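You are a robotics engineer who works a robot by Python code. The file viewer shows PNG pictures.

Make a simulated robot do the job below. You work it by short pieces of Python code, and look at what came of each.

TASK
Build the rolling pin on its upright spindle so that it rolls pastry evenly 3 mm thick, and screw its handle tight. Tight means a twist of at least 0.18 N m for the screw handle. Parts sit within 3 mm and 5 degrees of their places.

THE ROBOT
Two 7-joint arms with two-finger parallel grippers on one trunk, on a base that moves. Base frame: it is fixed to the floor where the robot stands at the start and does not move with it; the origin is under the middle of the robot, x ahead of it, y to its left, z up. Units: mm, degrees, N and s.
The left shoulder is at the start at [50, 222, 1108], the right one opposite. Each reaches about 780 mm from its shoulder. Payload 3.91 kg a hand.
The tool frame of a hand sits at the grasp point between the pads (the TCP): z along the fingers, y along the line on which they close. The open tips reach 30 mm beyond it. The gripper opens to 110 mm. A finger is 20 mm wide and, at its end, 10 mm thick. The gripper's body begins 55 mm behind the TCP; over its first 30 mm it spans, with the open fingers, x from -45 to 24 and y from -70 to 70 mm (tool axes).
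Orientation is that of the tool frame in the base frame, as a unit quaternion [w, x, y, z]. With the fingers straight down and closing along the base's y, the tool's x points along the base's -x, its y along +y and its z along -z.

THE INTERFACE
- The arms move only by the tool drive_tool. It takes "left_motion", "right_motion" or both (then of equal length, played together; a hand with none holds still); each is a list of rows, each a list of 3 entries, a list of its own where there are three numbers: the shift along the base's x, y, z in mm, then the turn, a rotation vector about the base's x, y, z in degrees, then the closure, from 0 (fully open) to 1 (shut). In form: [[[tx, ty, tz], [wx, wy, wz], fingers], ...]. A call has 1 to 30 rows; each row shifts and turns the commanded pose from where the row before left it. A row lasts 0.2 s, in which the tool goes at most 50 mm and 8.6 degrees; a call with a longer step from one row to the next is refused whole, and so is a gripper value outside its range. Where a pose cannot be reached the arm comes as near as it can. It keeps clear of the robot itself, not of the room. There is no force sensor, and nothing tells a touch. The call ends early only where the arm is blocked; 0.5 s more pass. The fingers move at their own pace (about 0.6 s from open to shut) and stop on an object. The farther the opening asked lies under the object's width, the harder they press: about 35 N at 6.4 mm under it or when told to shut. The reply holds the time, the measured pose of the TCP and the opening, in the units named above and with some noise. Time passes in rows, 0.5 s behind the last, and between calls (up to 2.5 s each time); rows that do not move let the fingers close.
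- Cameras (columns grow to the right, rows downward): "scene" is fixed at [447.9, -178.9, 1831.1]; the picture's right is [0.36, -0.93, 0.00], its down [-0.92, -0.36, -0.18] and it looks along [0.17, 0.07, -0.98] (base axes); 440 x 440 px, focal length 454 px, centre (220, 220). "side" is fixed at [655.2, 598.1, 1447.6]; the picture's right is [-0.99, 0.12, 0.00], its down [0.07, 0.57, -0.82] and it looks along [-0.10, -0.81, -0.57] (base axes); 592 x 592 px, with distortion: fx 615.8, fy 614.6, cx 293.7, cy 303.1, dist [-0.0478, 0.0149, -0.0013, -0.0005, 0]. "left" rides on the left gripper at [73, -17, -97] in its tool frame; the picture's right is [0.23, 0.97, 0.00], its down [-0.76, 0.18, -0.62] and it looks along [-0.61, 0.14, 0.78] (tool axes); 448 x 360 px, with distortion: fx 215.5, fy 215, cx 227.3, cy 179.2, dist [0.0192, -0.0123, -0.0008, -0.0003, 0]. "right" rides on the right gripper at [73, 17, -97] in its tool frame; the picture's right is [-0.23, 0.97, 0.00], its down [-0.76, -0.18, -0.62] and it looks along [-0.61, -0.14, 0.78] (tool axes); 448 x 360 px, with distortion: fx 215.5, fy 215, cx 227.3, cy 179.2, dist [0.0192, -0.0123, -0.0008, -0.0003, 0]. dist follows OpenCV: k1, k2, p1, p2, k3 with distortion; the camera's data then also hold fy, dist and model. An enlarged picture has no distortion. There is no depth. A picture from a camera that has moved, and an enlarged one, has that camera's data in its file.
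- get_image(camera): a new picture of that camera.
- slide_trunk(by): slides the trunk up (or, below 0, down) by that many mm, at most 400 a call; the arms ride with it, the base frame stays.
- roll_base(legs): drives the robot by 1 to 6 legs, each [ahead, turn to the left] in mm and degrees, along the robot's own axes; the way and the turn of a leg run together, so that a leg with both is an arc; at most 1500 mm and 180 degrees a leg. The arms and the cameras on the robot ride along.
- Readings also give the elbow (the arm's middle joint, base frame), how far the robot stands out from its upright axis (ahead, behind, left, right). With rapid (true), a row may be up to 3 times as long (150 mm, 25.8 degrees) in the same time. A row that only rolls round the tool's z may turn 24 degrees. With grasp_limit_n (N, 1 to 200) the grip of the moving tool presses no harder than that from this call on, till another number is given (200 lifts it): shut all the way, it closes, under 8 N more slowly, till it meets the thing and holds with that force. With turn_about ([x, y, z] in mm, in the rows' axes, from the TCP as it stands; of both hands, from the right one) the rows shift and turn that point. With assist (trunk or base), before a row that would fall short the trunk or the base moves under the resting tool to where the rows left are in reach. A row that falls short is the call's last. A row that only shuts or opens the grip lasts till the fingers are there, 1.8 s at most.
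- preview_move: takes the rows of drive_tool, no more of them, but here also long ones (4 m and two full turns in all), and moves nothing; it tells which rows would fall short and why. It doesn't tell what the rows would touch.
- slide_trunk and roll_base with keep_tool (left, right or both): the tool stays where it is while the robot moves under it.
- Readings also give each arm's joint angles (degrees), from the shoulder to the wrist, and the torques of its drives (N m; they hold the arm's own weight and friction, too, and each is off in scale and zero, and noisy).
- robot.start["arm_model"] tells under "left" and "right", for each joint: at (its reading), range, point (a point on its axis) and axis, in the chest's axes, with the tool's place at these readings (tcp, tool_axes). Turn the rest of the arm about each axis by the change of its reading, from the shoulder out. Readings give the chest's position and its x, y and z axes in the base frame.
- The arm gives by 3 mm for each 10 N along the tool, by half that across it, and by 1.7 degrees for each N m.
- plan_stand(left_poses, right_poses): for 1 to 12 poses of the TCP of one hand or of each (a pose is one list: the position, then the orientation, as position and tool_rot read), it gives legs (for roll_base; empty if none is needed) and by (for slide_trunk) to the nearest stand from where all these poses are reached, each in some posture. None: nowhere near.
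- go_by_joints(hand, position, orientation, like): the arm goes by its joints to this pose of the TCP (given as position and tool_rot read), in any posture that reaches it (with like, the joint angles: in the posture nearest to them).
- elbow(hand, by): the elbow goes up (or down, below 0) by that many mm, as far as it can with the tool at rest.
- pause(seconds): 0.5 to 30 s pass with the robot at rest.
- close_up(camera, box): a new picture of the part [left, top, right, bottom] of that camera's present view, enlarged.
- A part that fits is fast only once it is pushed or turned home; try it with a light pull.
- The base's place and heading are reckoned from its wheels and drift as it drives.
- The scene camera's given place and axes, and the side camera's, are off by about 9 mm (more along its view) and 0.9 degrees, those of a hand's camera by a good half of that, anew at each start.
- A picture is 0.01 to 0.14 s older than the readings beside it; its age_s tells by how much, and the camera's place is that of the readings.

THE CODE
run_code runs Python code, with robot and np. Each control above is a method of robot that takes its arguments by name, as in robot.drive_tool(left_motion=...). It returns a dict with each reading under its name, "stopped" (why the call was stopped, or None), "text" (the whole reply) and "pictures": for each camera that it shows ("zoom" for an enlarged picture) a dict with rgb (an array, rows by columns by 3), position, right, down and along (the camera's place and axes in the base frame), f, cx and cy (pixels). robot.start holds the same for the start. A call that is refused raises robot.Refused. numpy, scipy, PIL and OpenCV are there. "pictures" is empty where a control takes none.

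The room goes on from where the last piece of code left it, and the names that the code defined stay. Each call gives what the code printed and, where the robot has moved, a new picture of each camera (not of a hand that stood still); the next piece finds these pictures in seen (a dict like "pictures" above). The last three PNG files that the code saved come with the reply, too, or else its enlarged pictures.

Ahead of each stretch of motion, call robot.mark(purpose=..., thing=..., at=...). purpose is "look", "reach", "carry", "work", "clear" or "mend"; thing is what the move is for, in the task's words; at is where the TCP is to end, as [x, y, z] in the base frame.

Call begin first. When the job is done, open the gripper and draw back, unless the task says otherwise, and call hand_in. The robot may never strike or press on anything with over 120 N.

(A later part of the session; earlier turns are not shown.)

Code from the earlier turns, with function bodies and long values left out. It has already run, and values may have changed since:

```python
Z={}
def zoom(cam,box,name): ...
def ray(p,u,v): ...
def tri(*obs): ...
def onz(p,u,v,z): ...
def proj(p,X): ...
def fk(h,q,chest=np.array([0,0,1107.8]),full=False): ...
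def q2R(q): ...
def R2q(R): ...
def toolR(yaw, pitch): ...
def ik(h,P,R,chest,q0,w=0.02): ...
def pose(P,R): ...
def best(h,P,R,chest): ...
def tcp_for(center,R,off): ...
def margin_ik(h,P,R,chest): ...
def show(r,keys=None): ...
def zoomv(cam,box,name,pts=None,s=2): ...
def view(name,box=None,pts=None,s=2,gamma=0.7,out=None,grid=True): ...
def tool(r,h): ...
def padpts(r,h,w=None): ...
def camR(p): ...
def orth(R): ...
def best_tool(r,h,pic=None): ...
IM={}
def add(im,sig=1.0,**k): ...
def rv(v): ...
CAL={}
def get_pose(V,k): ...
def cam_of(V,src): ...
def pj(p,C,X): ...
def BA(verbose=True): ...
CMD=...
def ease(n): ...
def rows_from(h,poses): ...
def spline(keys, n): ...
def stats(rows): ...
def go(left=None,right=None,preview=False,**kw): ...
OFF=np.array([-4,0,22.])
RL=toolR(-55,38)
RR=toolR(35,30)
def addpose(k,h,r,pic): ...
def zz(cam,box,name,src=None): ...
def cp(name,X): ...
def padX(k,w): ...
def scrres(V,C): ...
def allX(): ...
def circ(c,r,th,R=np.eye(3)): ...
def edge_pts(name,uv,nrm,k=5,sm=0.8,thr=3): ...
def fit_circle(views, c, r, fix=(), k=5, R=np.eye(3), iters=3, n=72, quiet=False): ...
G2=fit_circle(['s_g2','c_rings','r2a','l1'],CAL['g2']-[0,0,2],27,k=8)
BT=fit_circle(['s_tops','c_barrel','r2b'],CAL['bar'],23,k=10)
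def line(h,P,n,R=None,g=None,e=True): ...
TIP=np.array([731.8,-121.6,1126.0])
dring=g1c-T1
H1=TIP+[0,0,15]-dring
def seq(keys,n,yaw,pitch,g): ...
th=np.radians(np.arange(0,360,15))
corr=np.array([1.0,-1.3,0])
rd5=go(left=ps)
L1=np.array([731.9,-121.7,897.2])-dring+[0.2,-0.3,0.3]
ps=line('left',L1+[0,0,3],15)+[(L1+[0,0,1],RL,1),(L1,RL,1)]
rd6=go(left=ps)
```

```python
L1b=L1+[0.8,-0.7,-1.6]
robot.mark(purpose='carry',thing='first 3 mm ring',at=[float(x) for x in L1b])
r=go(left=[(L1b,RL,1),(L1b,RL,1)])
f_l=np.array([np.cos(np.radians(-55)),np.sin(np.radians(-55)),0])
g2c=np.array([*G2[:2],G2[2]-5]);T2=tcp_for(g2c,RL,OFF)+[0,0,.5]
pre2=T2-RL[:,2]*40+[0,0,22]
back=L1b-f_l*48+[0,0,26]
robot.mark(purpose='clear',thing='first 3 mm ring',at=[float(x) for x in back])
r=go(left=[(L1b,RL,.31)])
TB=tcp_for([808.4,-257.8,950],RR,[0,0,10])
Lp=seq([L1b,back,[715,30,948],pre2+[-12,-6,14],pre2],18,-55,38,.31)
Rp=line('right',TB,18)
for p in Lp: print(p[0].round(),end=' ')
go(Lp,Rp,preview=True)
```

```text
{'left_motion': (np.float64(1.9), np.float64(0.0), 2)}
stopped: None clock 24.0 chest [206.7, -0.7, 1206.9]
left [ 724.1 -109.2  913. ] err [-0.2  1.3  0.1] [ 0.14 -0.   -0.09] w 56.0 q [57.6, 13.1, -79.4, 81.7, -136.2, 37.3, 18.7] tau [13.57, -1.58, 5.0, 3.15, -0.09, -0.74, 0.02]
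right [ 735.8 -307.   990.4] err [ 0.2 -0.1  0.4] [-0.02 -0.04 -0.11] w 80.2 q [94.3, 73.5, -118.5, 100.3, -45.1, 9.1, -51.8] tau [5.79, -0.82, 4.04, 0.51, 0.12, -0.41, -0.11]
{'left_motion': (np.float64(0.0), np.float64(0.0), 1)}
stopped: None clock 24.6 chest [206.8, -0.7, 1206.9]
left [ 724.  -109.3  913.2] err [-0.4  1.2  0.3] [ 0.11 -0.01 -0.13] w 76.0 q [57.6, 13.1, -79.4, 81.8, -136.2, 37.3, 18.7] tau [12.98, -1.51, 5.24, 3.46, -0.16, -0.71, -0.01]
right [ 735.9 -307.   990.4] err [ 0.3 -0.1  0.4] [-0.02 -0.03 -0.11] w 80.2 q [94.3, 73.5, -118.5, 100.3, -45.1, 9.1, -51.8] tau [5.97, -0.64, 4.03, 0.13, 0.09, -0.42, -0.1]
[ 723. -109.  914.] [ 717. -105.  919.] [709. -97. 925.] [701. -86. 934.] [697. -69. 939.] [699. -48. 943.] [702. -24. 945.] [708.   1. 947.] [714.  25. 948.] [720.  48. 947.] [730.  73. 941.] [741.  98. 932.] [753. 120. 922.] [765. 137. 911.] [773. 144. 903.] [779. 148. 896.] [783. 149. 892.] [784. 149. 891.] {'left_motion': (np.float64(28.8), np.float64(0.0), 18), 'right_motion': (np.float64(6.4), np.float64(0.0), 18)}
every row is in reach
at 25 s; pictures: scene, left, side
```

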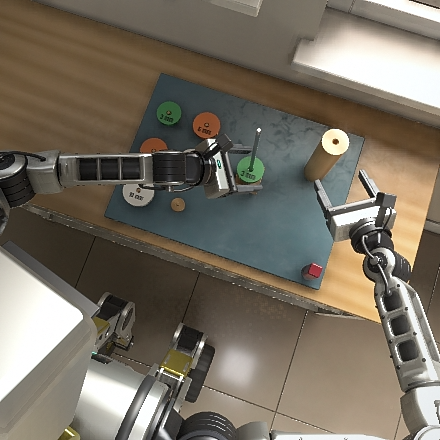

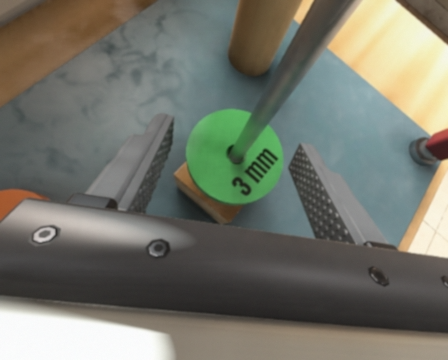

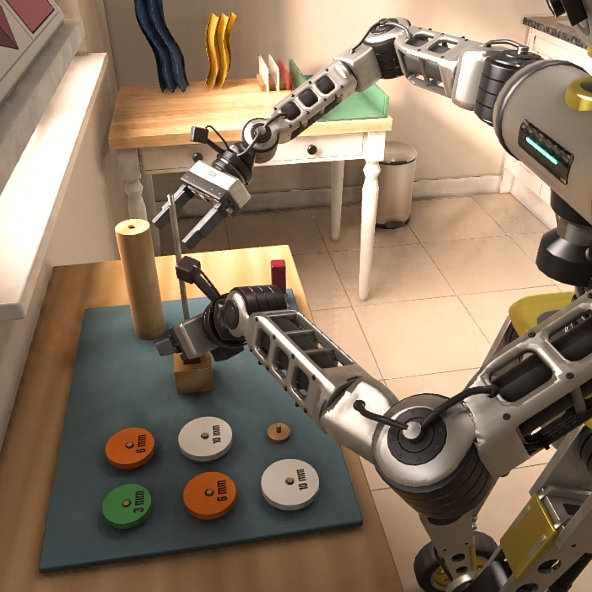

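```python
robot.mark(purpose='reach',thing='barrel (right hand); second 3 mm ring (left hand)',at=[float(x) for x in TB])
Rp2=Rp+[(TB,RR,1.0)];Lp2=Lp+[Lp[-1]]
rd7=go(Lp2,Rp2)
```

```text
{'left_motion': (np.float64(28.8), np.float64(0.0), 19), 'right_motion': (np.float64(6.4), np.float64(0.0), 19)}
stopped: None clock 29.6 chest [206.8, -0.8, 1207.3]
left [783.9 149.2 890.5] err [ 0.   0.1 -0.1] [ 0.13  0.01 -0.1 ] w 76.0 q [56.3, 42.3, -74.5, 75.9, -77.4, 31.5, -44.7] tau [13.25, 2.69, 5.43, 2.4, 0.28, -0.56, 0.02]
right [ 801.1 -262.3  954.5] err [-0.2  0.4 -0.5] [-0.22 -0.05 -0.12] w 51.1 q [82.3, 57.5, -109.4, 85.2, -41.2, 6.5, -54.0] tau [7.29, 0.75, 4.09, 0.5, 0.26, -0.14, -0.14]
at 30 s; pictures: scene, right, left, side
```

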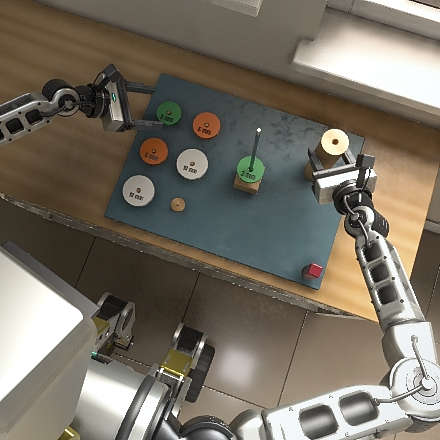

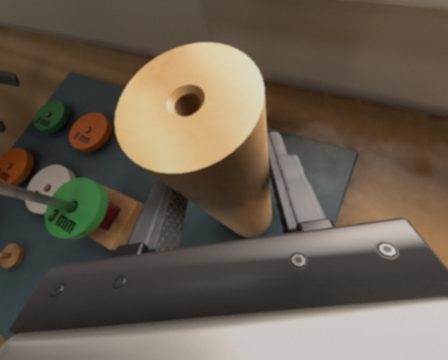

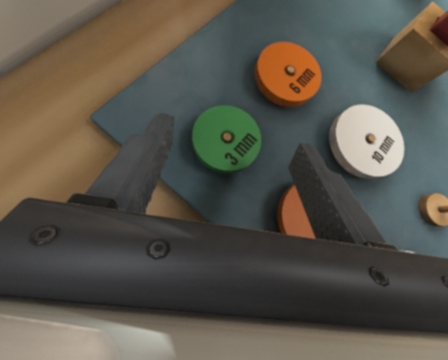

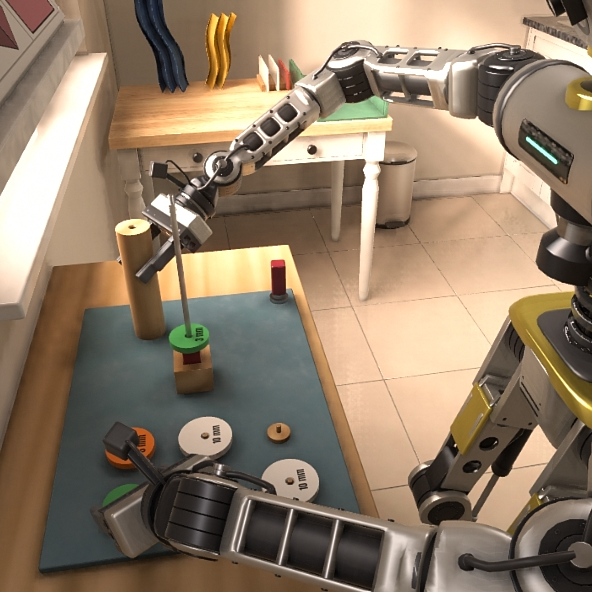

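```python
addpose('r7','right',rd7,seen['right']);addpose('l7','left',rd7,seen['left'])
zz('right',[100,30,300,250],'r7a','r7');zz('scene',[215,122,289,196],'c7a');zz('side',[100,180,200,280],'s7a');zz('side',[120,290,220,390],'s7b');zz('left',[170,85,290,190],'l7a','l7')
print('tip');t7=fit_circle(['c7a','s7a'],TIP,3.0,k=5,fix=(3,))
print('ring1');fit_circle(['c7a','s7b'],[731.8,-121.6,902],28.92,fix=(3,),k=5)
print('barrel top');b7=fit_circle(['r7a'],BT[:3],25.96,fix=(3,),k=6);fit_circle(['s7a'],BT[:3],25.96,fix=(1,3),k=6)
print('barrel bot');fit_circle([('r7a',170,280),('s7b',40,150)],[*BT[:2],813.8],25.96,fix=(2,3),k=5)
print('g2');fit_circle(['l7a'],G2[:3],28.92,fix=(3,),k=5)
view('r7a',pts=cp('r7a',np.vstack([circ(b7[:3],25.96,th),circ([*BT[:2],813.8],25.96,th)])))
view('s7b',s=1.5);view('c7a',pts=cp('c7a',[TIP]))
```

```text
tip
[ 731.69 -121.51 1125.94    3.  ] med res 0.31 143
ring1
[ 731.85 -121.27  901.7    28.92] med res 0.11 137
barrel top
[ 808.78 -257.27 1013.78   25.96] med res 0.17 71
[ 808.11 -257.83 1013.38   25.96] med res 0.31 70
barrel bot
[ 808.51 -258.04  813.8    25.96] med res 0.26 137
g2
[811.17 111.61 831.77  28.92] med res 0.1 72
at 30 s; pictures: r7a.png, s7b.png, c7a.png
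```

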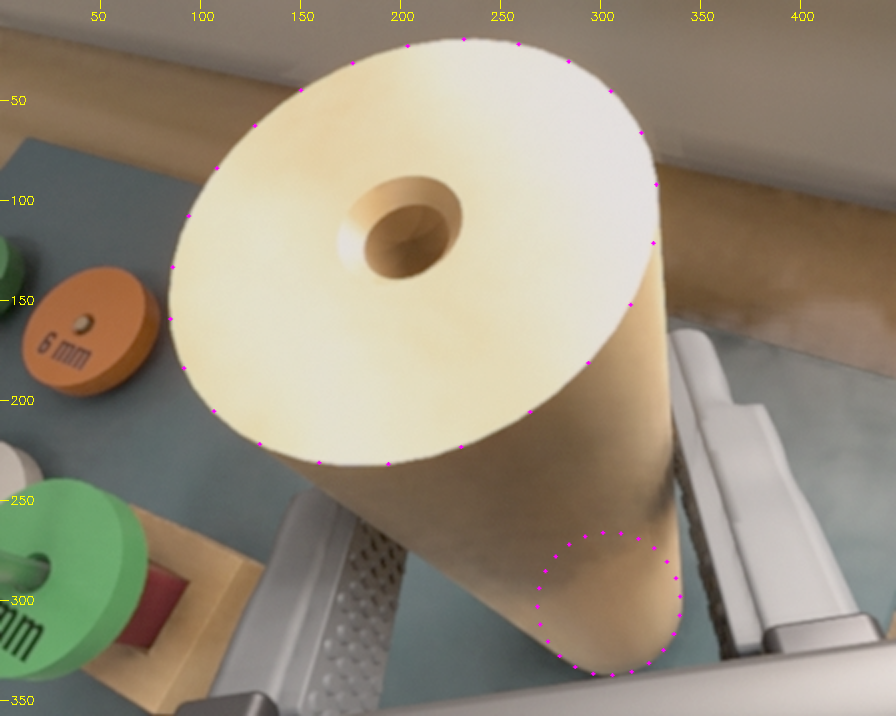

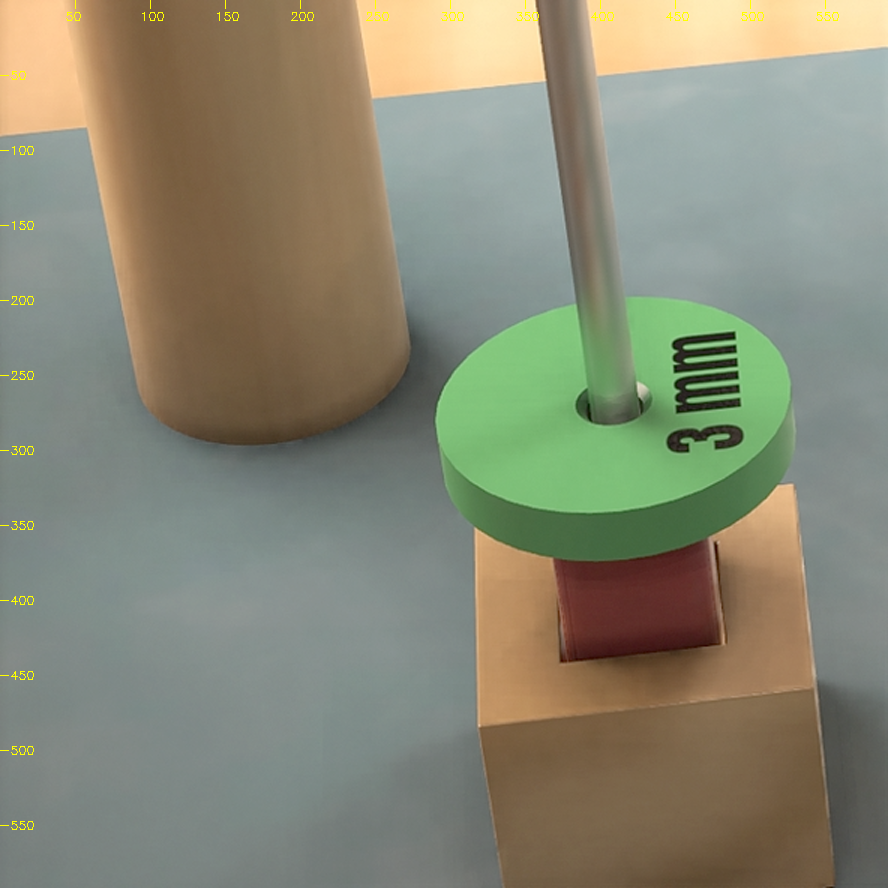

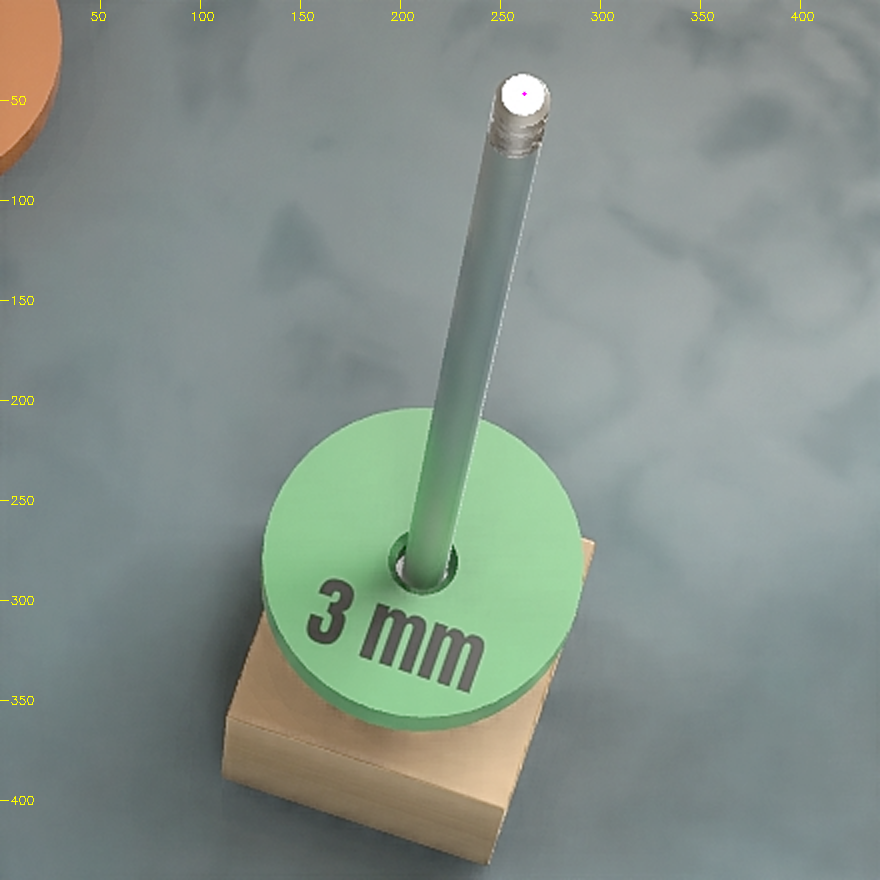

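```python
h,P,R=get_pose(CAL,'r7');BOT_t=R.T@(np.array([808.5,-257.9,813.8])-P);TOP_t=R.T@(np.array([808.6,-257.6,1013.7])-P);print(BOT_t,TOP_t)
dbot=RR@BOT_t
HB=TIP+[0,0,13]-dbot+[0,0,1];P0=CMD['right']['P'];print(HB,dbot)
ps=seq([P0,P0+[0,0,60],[785,-240,1180],[765,-200,1285],[742,-156,1296],HB],24,35,30,1)
for p in ps: c=p[0]+dbot;print(c.round(),round(np.linalg.norm((c-TIP)[:2])),end='; ')
go(right=ps+[(HB-[0,0,z],RR,1) for z in (50,100,150,200,238)],preview=True)
```

```text
[-117.63137267   -0.31177716   78.26156499] [ 55.55890123   0.12498273 -21.56352338]
[ 724.6385564  -126.99510643 1281.00253951] [   7.1614436     5.39510643 -141.00253951]
[ 808. -257.  816.] 156; [ 808. -257.  821.] 156; [ 808. -257.  829.] 156; [ 808. -257.  842.] 156; [ 808. -257.  858.] 156; [ 808. -257.  879.] 156; [ 807. -256.  904.] 154; [ 805. -253.  931.] 151; [ 803. -250.  958.] 146; [ 799. -245.  986.] 141; [ 796. -240. 1012.] 135; [ 792. -235. 1038.] 128; [ 789. -229. 1064.] 122; [ 785. -222. 1091.] 114; [ 781. -213. 1117.] 104; [ 776. -203. 1136.] 92; [ 770. -190. 1146.] 79; [ 761. -172. 1152.] 58; [ 751. -154. 1155.] 38; [ 744. -142. 1153.] 24; [ 739. -133. 1149.] 13; [ 735. -126. 1144.] 6; [ 733. -123. 1141.] 1; [ 732. -122. 1140.] 0; {'right_motion': (np.float64(50.0), np.float64(0.0), 29)}
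every row is in reach
at 30 s; pictures: scene, side
```

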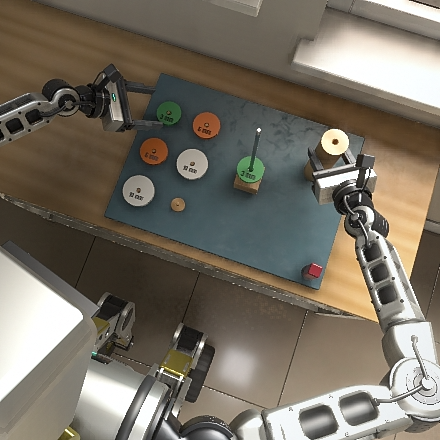

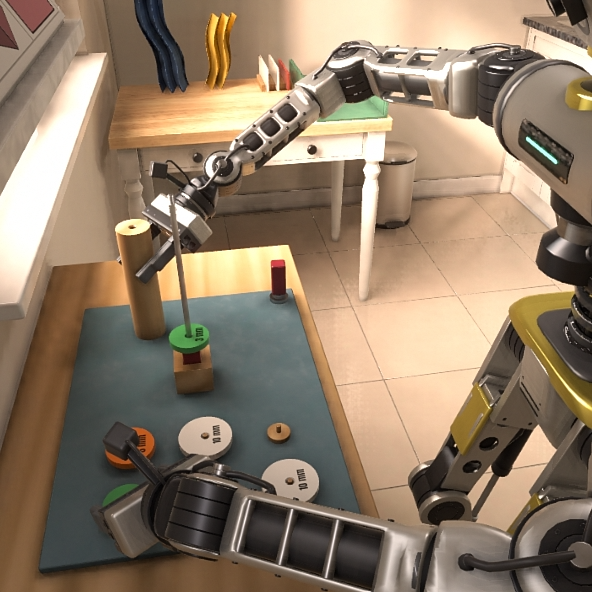

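```python
robot.mark(purpose='carry',thing='barrel',at=[float(x) for x in HB])
rd8=go(right=ps)
```

```text
{'right_motion': (np.float64(28.9), np.float64(0.0), 24)}
stopped: None clock 34.9 chest [207.0, 0.0, 1204.6]
left [784.  149.3 890.3] err [ 0.2  0.1 -0.3] [ 0.03  0.06 -0.12] w 76.0 q [56.6, 42.4, -74.6, 76.2, -77.5, 31.6, -44.2] tau [13.08, 2.52, 5.48, 2.46, 0.28, -0.56, -0.01]
right [ 724.6 -127.1 1280.9] err [-0.  -0.1 -0.1] [-0.17  0.09 -0.14] w 51.1 q [142.4, 48.2, -122.1, 108.7, -81.5, 33.6, 29.5] tau [6.8, -3.54, 4.44, -2.65, -0.42, -0.97, -0.15]
at 35 s; pictures: scene, right, side
```

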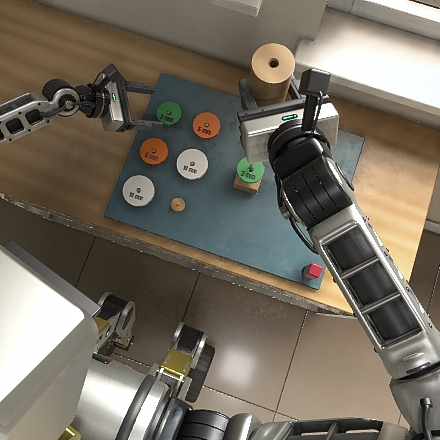

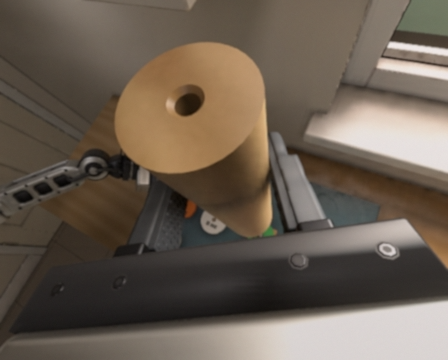

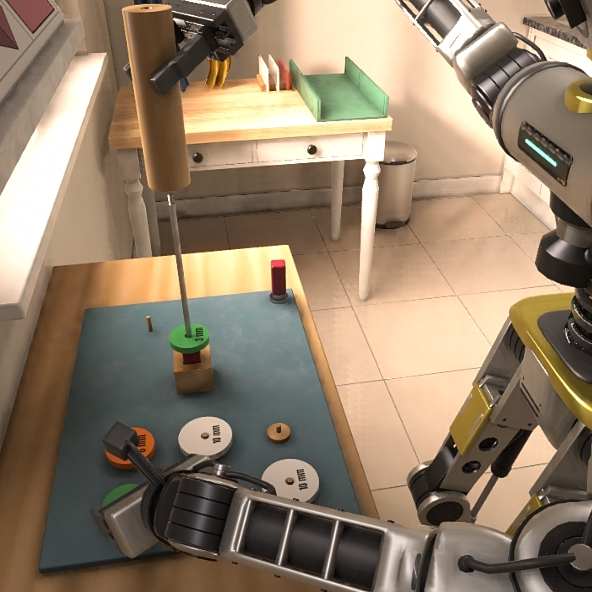

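```python
addpose('r8','right',rd8,seen['right'])
zz('right',[100,30,300,250],'r8a','r8');zz('scene',[235,25,309,99],'c8a');zz('side',[120,130,220,230],'s8a');zz('side',[105,0,205,100],'s8b');zz('right',[205,185,295,250],'r8b','r8')
h,P,R=get_pose(CAL,'r8');bt=P+R@TOP_t;bb=P+R@BOT_t;print('kin top',bt,'bot',bb)
print('top hand');fit_circle(['r8a'],bt,25.96,fix=(3,),k=6)
print('top scene+side');fit_circle(['c8a','s8b'],bt,25.96,fix=(3,),k=6)
print('bot hand');fit_circle([('r8b',140,290)],bb,25.96,fix=(2,3),k=8)
print('bot side');fit_circle([('s8a',10,180)],bb,25.96,fix=(1,3),k=6)
print('bot both');fit_circle([('s8a',10,180),('r8b',140,290)],bb,25.96,fix=(3,),k=6)
for n in ('r8b','s8a','c8a'):
    view(n,pts=cp(n,np.vstack([circ(bt,25.96,th),circ(bb,25.96,th),TIP,bb])),s=1.5 if n[0]=='s' else 2)
```

```text
kin top [ 732.03149967 -122.06251434 1340.07967011] bot [ 731.58945202 -122.10086939 1140.17991243]
top hand
[ 732.28 -121.65 1340.09   25.96] med res 0.18 70
top scene+side
[ 731.26 -121.88 1339.38   25.96] med res 0.36 143
bot hand
[ 731.8  -122.3  1140.18   25.96] med res 0.12 63
bot side
[ 731.4  -122.1  1139.81   25.96] med res 0.1 72
bot both
[ 731.58 -122.19 1139.76   25.96] med res 0.45 134
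at 35 s; pictures: r8b.png, s8a.png, c8a.png
```

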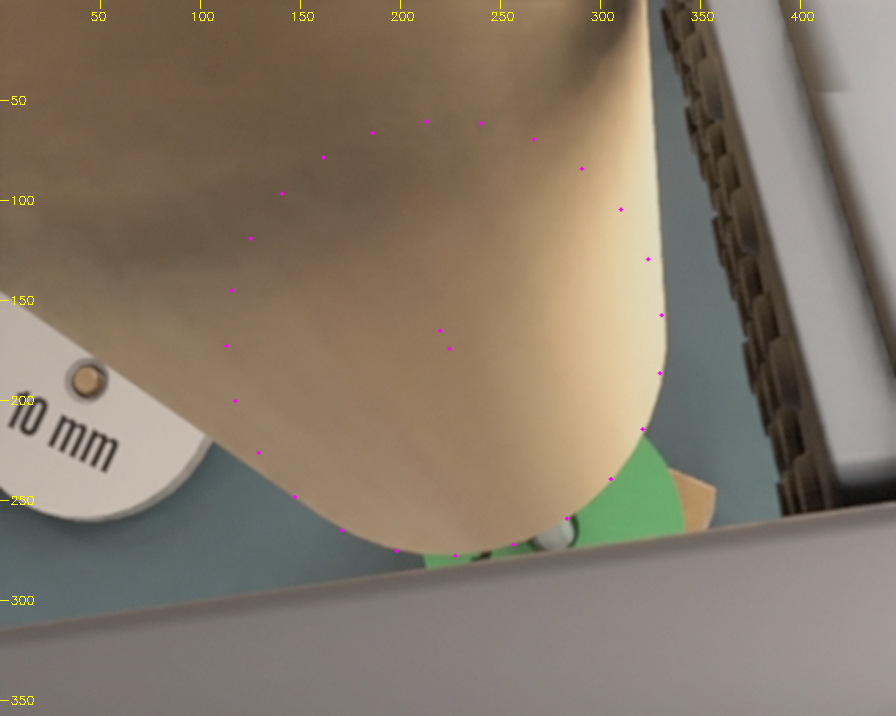

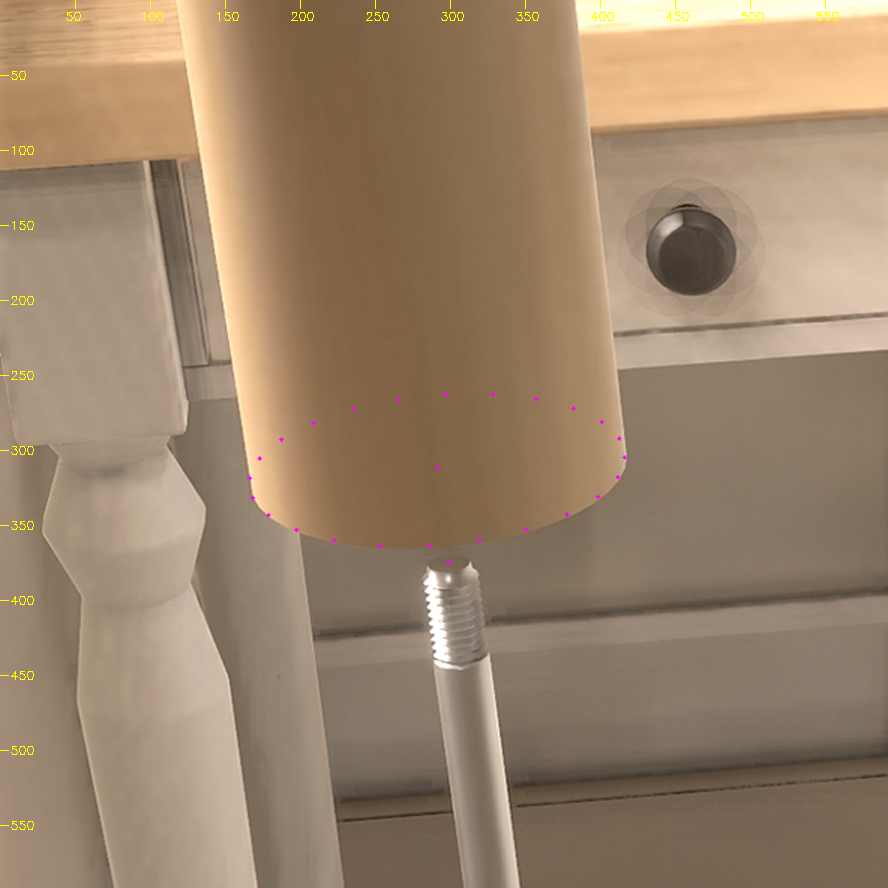

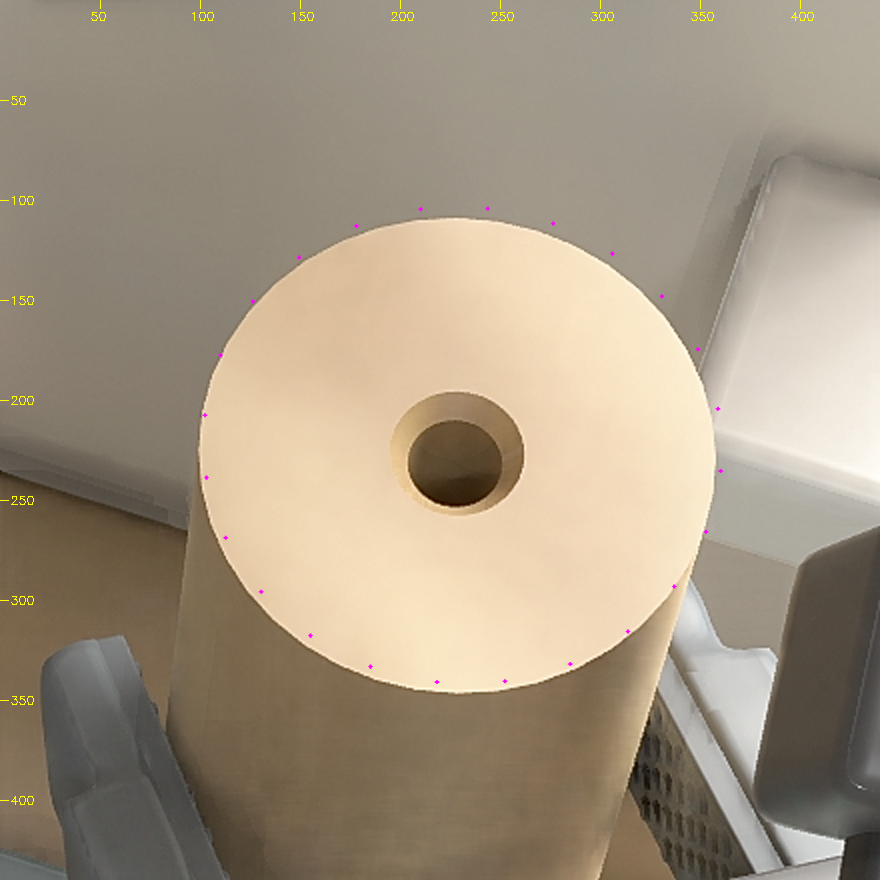

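```python
HB2=HB+[0.2,0.6,0]
ps=[(HB2-[0,0,z],RR,1) for z in (3,7,11,15,19,24,31,40,50)]
robot.mark(purpose='carry',thing='barrel',at=[float(x) for x in ps[-1][0]])
rd9=go(right=ps)
```

```text
{'right_motion': (np.float64(10.0), np.float64(0.0), 9)}
stopped: None clock 37.1 chest [207.6, -0.7, 1206.7]
left [784.4 149.  890.6] err [ 0.6 -0.1  0. ] [ 0.06  0.02 -0.09] w 76.0 q [56.4, 42.3, -74.5, 76.0, -77.4, 31.5, -44.5] tau [12.99, 2.06, 6.02, 2.49, 0.24, -0.56, 0.02]
right [ 724.  -126.1 1231.4] err [-0.9  0.3  0.4] [-0.08  0.07 -0.12] w 51.1 q [137.1, 50.1, -123.7, 113.9, -96.0, 29.5, 39.9] tau [7.9, -3.93, 4.64, -2.14, -0.47, -0.75, -0.14]
at 37 s; pictures: scene, right, side
```

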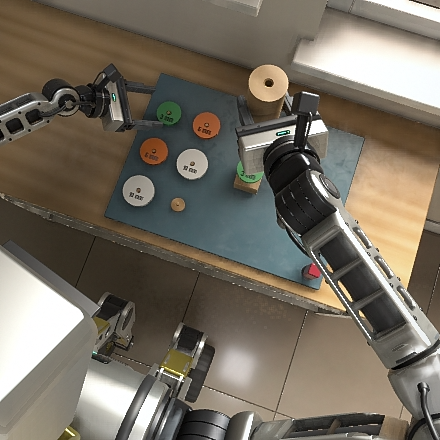

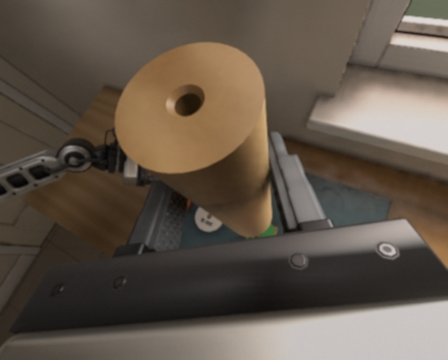

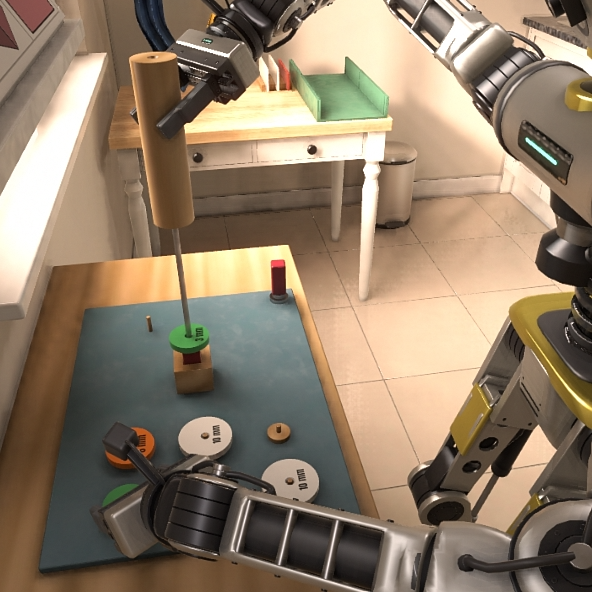

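```python
LB=np.array([HB2[0]+0.4,HB2[1]-0.1,1042.3])
ps=line('right',LB+[0,0,3],15)+[(LB+[0,0,1],RR,1),(LB,RR,1)]
robot.mark(purpose='carry',thing='barrel',at=[float(x) for x in LB])
rd10=go(right=ps)
```

```text
{'right_motion': (np.float64(16.5), np.float64(0.0), 17)}
stopped: None clock 40.7 chest [207.7, 0.3, 1205.1]
left [784.3 149.8 889.9] err [ 0.4  0.6 -0.7] [ 0.14  0.03 -0.12] w 76.0 q [56.5, 42.4, -74.6, 76.1, -77.5, 31.6, -44.4] tau [12.99, 2.26, 5.53, 2.32, 0.29, -0.53, 0.04]
right [ 725.1 -125.7 1042.4] err [-0.2  0.8  0.1] [-0.08  0.   -0.12] w 51.1 q [97.8, 54.4, -113.2, 117.1, -151.2, 28.2, 68.7] tau [7.59, -1.53, 4.92, 0.2, -0.69, -0.26, -0.1]
at 41 s; pictures: scene, right, side
```

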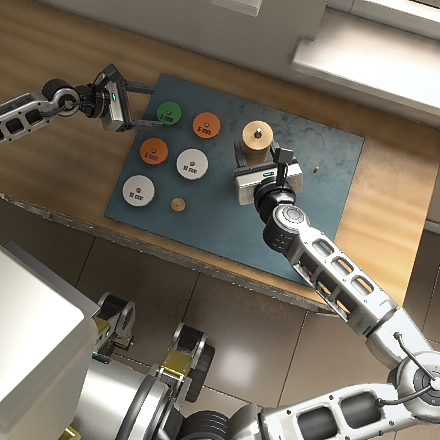

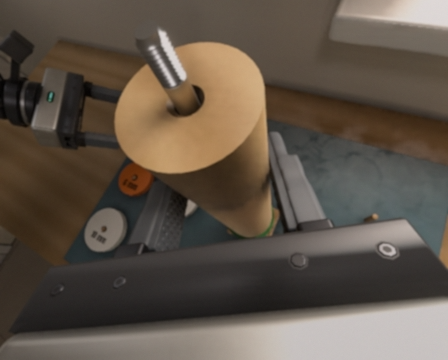

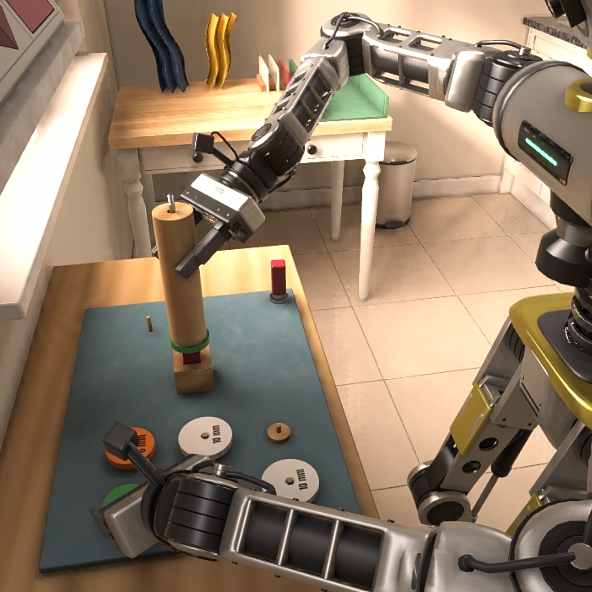

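```python
addpose('r10','right',rd10,seen['right'])
zz('side',[125,160,225,260],'s10a');zz('side',[140,300,240,400],'s10b');zz('scene',[220,95,294,169],'c10a');zz('right',[115,15,215,125],'r10a','r10')
print('barrel top');fit_circle(['s10a','c10a'],[731.8,-121.6,1101.8],25.96,fix=(3,),k=6)
print('tip');fit_circle(['s10a','c10a'],TIP,3,fix=(3,),k=6)
def onz2(name,u,v,z):
    p=Z[name];C=cam_of(CAL,IM[name]);d=C[1]@np.array([(u-p['cx'])/p['f'],(v-p['cy'])/p['f'],1]);return C[0]+d*(z-C[0][2])/d[2]
view('s10b',s=1.5);view('r10a');view('c_handle',box=[140,140,310,290],s=6,gamma=1)
```

```text
barrel top
[ 732.04 -121.14 1101.74   25.96] med res 0.31 141
tip
[ 731.67 -121.34 1125.98    3.  ] med res 0.37 142
at 41 s; pictures: s10b.png, r10a.png, c_handle.png
```

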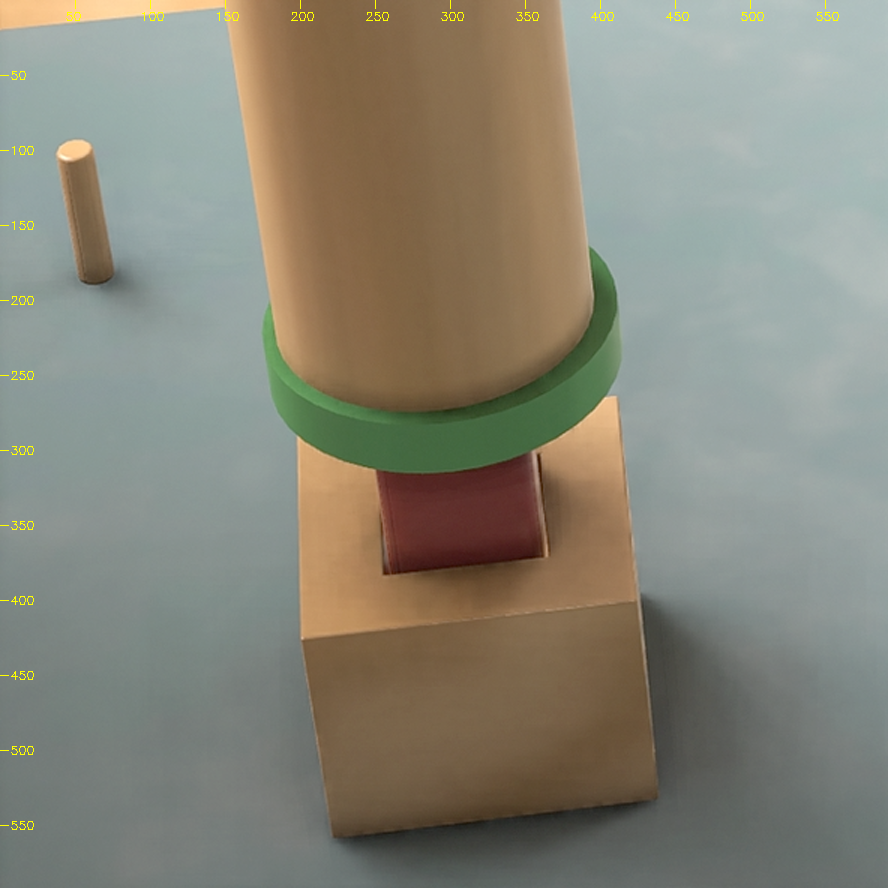

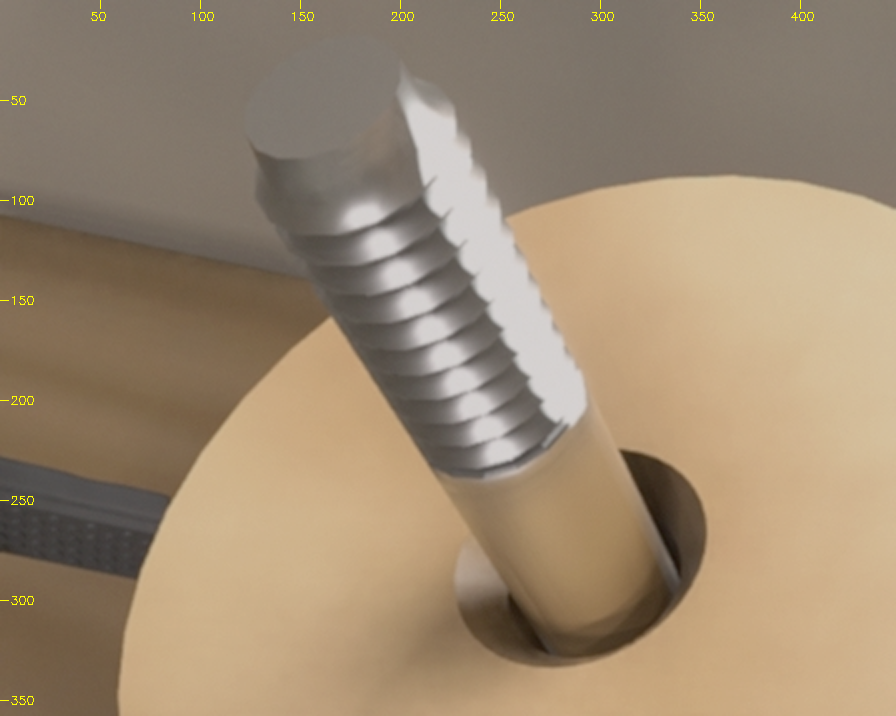

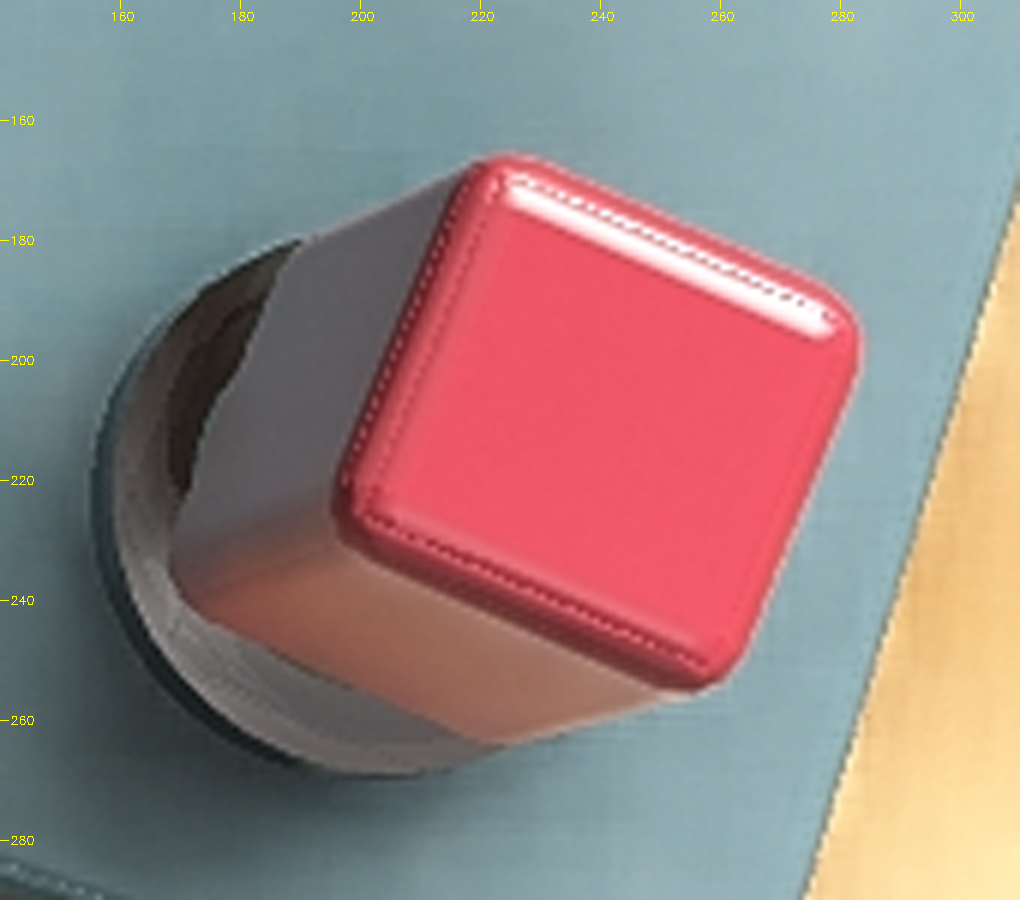

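```python
e={'far':[(231,166.5),(273,185)],'right':[(283,205),(264.5,248)],'near':[(203,234),(246,253.5)],'left':[(214,174),(196,217)]}
for k,(a,b) in e.items():
    A=onz2('c_handle',*a,889.5);B=onz2('c_handle',*b,889.5);d=B-A
    print(k,A.round(1),B.round(1),np.degrees(np.arctan2(d[1],d[0])).round(1))
print('cup top');fit_circle([('s_handle',0,180),('c_handle',90,200)],[582,-324.6,821],16,k=6)
f_r=np.array([np.cos(np.radians(35)),np.sin(np.radians(35)),0])
HPRE=np.array([582,-324.6,945.])
P0=CMD['right']['P']
Rp=spline([[0,*P0,35,30,.3],[.25,*(P0-f_r*55+[0,0,10]),36,33,.32],[.65,615,-265,1025,65,65,.45],[1,*HPRE,88,90,.55]],22)
go(right=Rp+[(HPRE-[0,0,35],toolR(88,90),.55),(HPRE-[0,0,70],toolR(88,90),.55)],preview=True)
```

```text
far [ 595.  -316.5  889.5] [ 594.4 -332.4  889.5] -92.3
right [ 589.1 -338.   889.5] [ 572.6 -337.   889.5] 176.6
near [ 569.2 -315.4  889.5] [ 568.4 -331.6  889.5] -92.8
left [ 590.3 -311.9  889.5] [ 573.8 -311.1  889.5] 177.4
cup top
[ 581.68 -324.78  821.74   16.91] med res 0.09 137
{'right_motion': (np.float64(35.0), np.float64(8.3), 24)}
every row is in reach
at 41 s; pictures: scene, side
```

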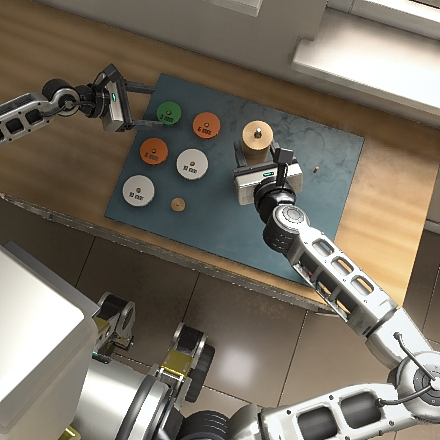

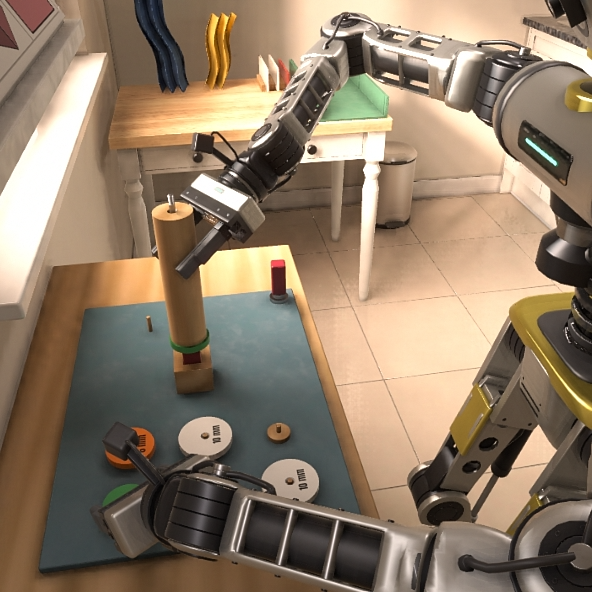

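```python
robot.mark(purpose='clear',thing='barrel',at=[float(x) for x in P0-f_r*55+[0,0,10]])
r=go(right=[(P0,RR,.3)])
HPRE=np.array([581.7,-324.7,940.]);RH=toolR(87.3,90)
Rp=spline([[0,*P0,35,30,.3],[.25,*(P0-f_r*55+[0,0,10]),36,33,.32],[.65,615,-265,1025,65,65,.45],[1,*HPRE,87.3,90,.55]],22)
g2c=np.array([810.8,111.3,826.8]);T2=tcp_for(g2c,RL,OFF)+[0,0,.5]
Lp=line('left',T2,12);Lp+=[(T2,RL,.31)]*2+[(T2,RL,1)]*8
robot.mark(purpose='reach',thing='second 3 mm ring (left hand); screw handle (right hand)',at=[float(x) for x in T2])
rd11=go(Lp,Rp)
```

```text
{'right_motion': (np.float64(0.0), np.float64(0.0), 1)}
stopped: None clock 41.5 chest [207.5, 0.3, 1205.1]
left [784.1 149.8 890. ] err [ 0.3  0.6 -0.6] [ 0.14  0.03 -0.12] w 76.0 q [56.5, 42.4, -74.6, 76.1, -77.5, 31.6, -44.4] tau [13.07, 1.99, 5.62, 2.31, 0.23, -0.54, -0.01]
right [ 725.3 -125.5 1042.6] err [0.1 1.  0.3] [-0.1  -0.01 -0.12] w 76.8 q [97.8, 54.3, -113.2, 117.0, -151.2, 28.2, 68.7] tau [6.96, -0.64, 4.17, 0.46, -0.55, -0.21, -0.12]
{'left_motion': (np.float64(6.3), np.float64(0.0), 22), 'right_motion': (np.float64(21.8), np.float64(8.3), 22)}
stopped: None clock 46.3 chest [207.5, 0.3, 1204.7]
left [801.5 124.5 843.6] err [-0.8  1.  -0.4] [ 0.1  -0.09 -0.06] w 56.2 q [53.1, 32.7, -72.6, 63.2, -74.7, 30.6, -53.5] tau [13.8, 1.84, 4.91, 2.89, 0.36, -0.47, -0.01]
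right [ 581.4 -323.2  940. ] err [-0.3  1.5  0. ] [-0.01 -0.09  0.23] w 50.5 q [107.2, 70.1, -125.4, 115.3, -93.0, 70.2, -43.6] tau [5.47, -2.56, 3.28, 0.09, 0.09, 0.06, -0.17]
at 46 s; pictures: scene, right, left, side
```

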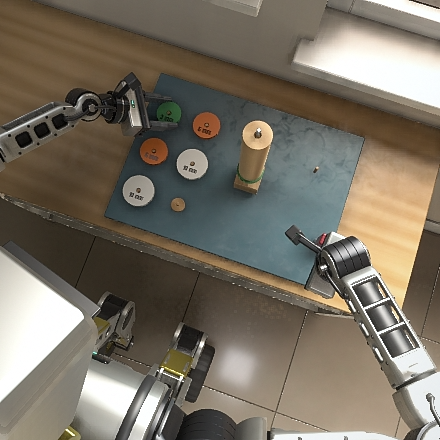

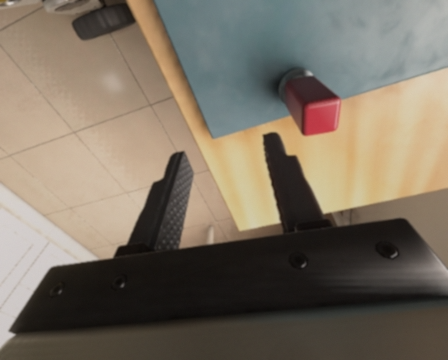

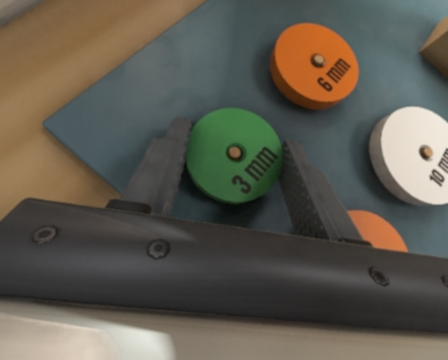

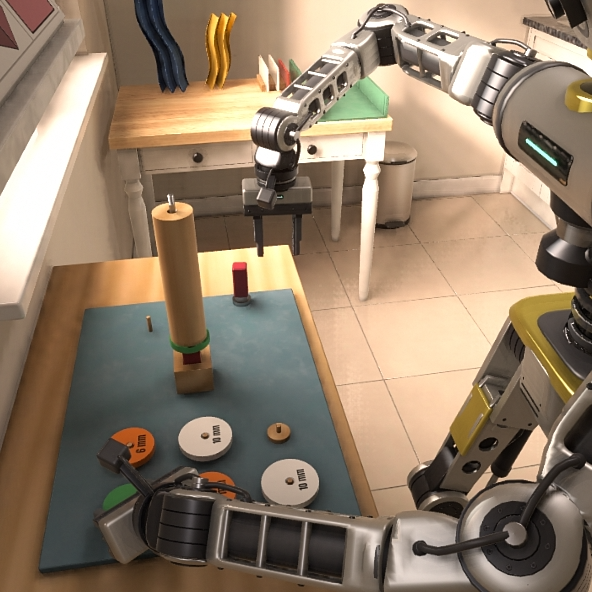

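```python
addpose('r11','right',rd11,seen['right']);addpose('l11','left',rd11,seen['left'])
zz('side',[200,220,300,320],'s11a');zz('right',[255,55,365,150],'r11a','r11');zz('scene',[280,205,354,279],'c11a');zz('left',[170,95,310,215],'l11a','l11')
x=fit_circle(['l11a'],G2[:3],28.92,fix=(3,),k=6);h,P,R=get_pose(CAL,'l11');RING2_t=R.T@(x[:3]-P);print(RING2_t)
view('s11a',s=1.5);view('r11a');view('c11a')
```

```text
[810.8  111.73 831.72  28.92] med res 0.21 65
[-0.03991774  0.00352993 19.75739257]
at 46 s; pictures: s11a.png, r11a.png, c11a.png
```

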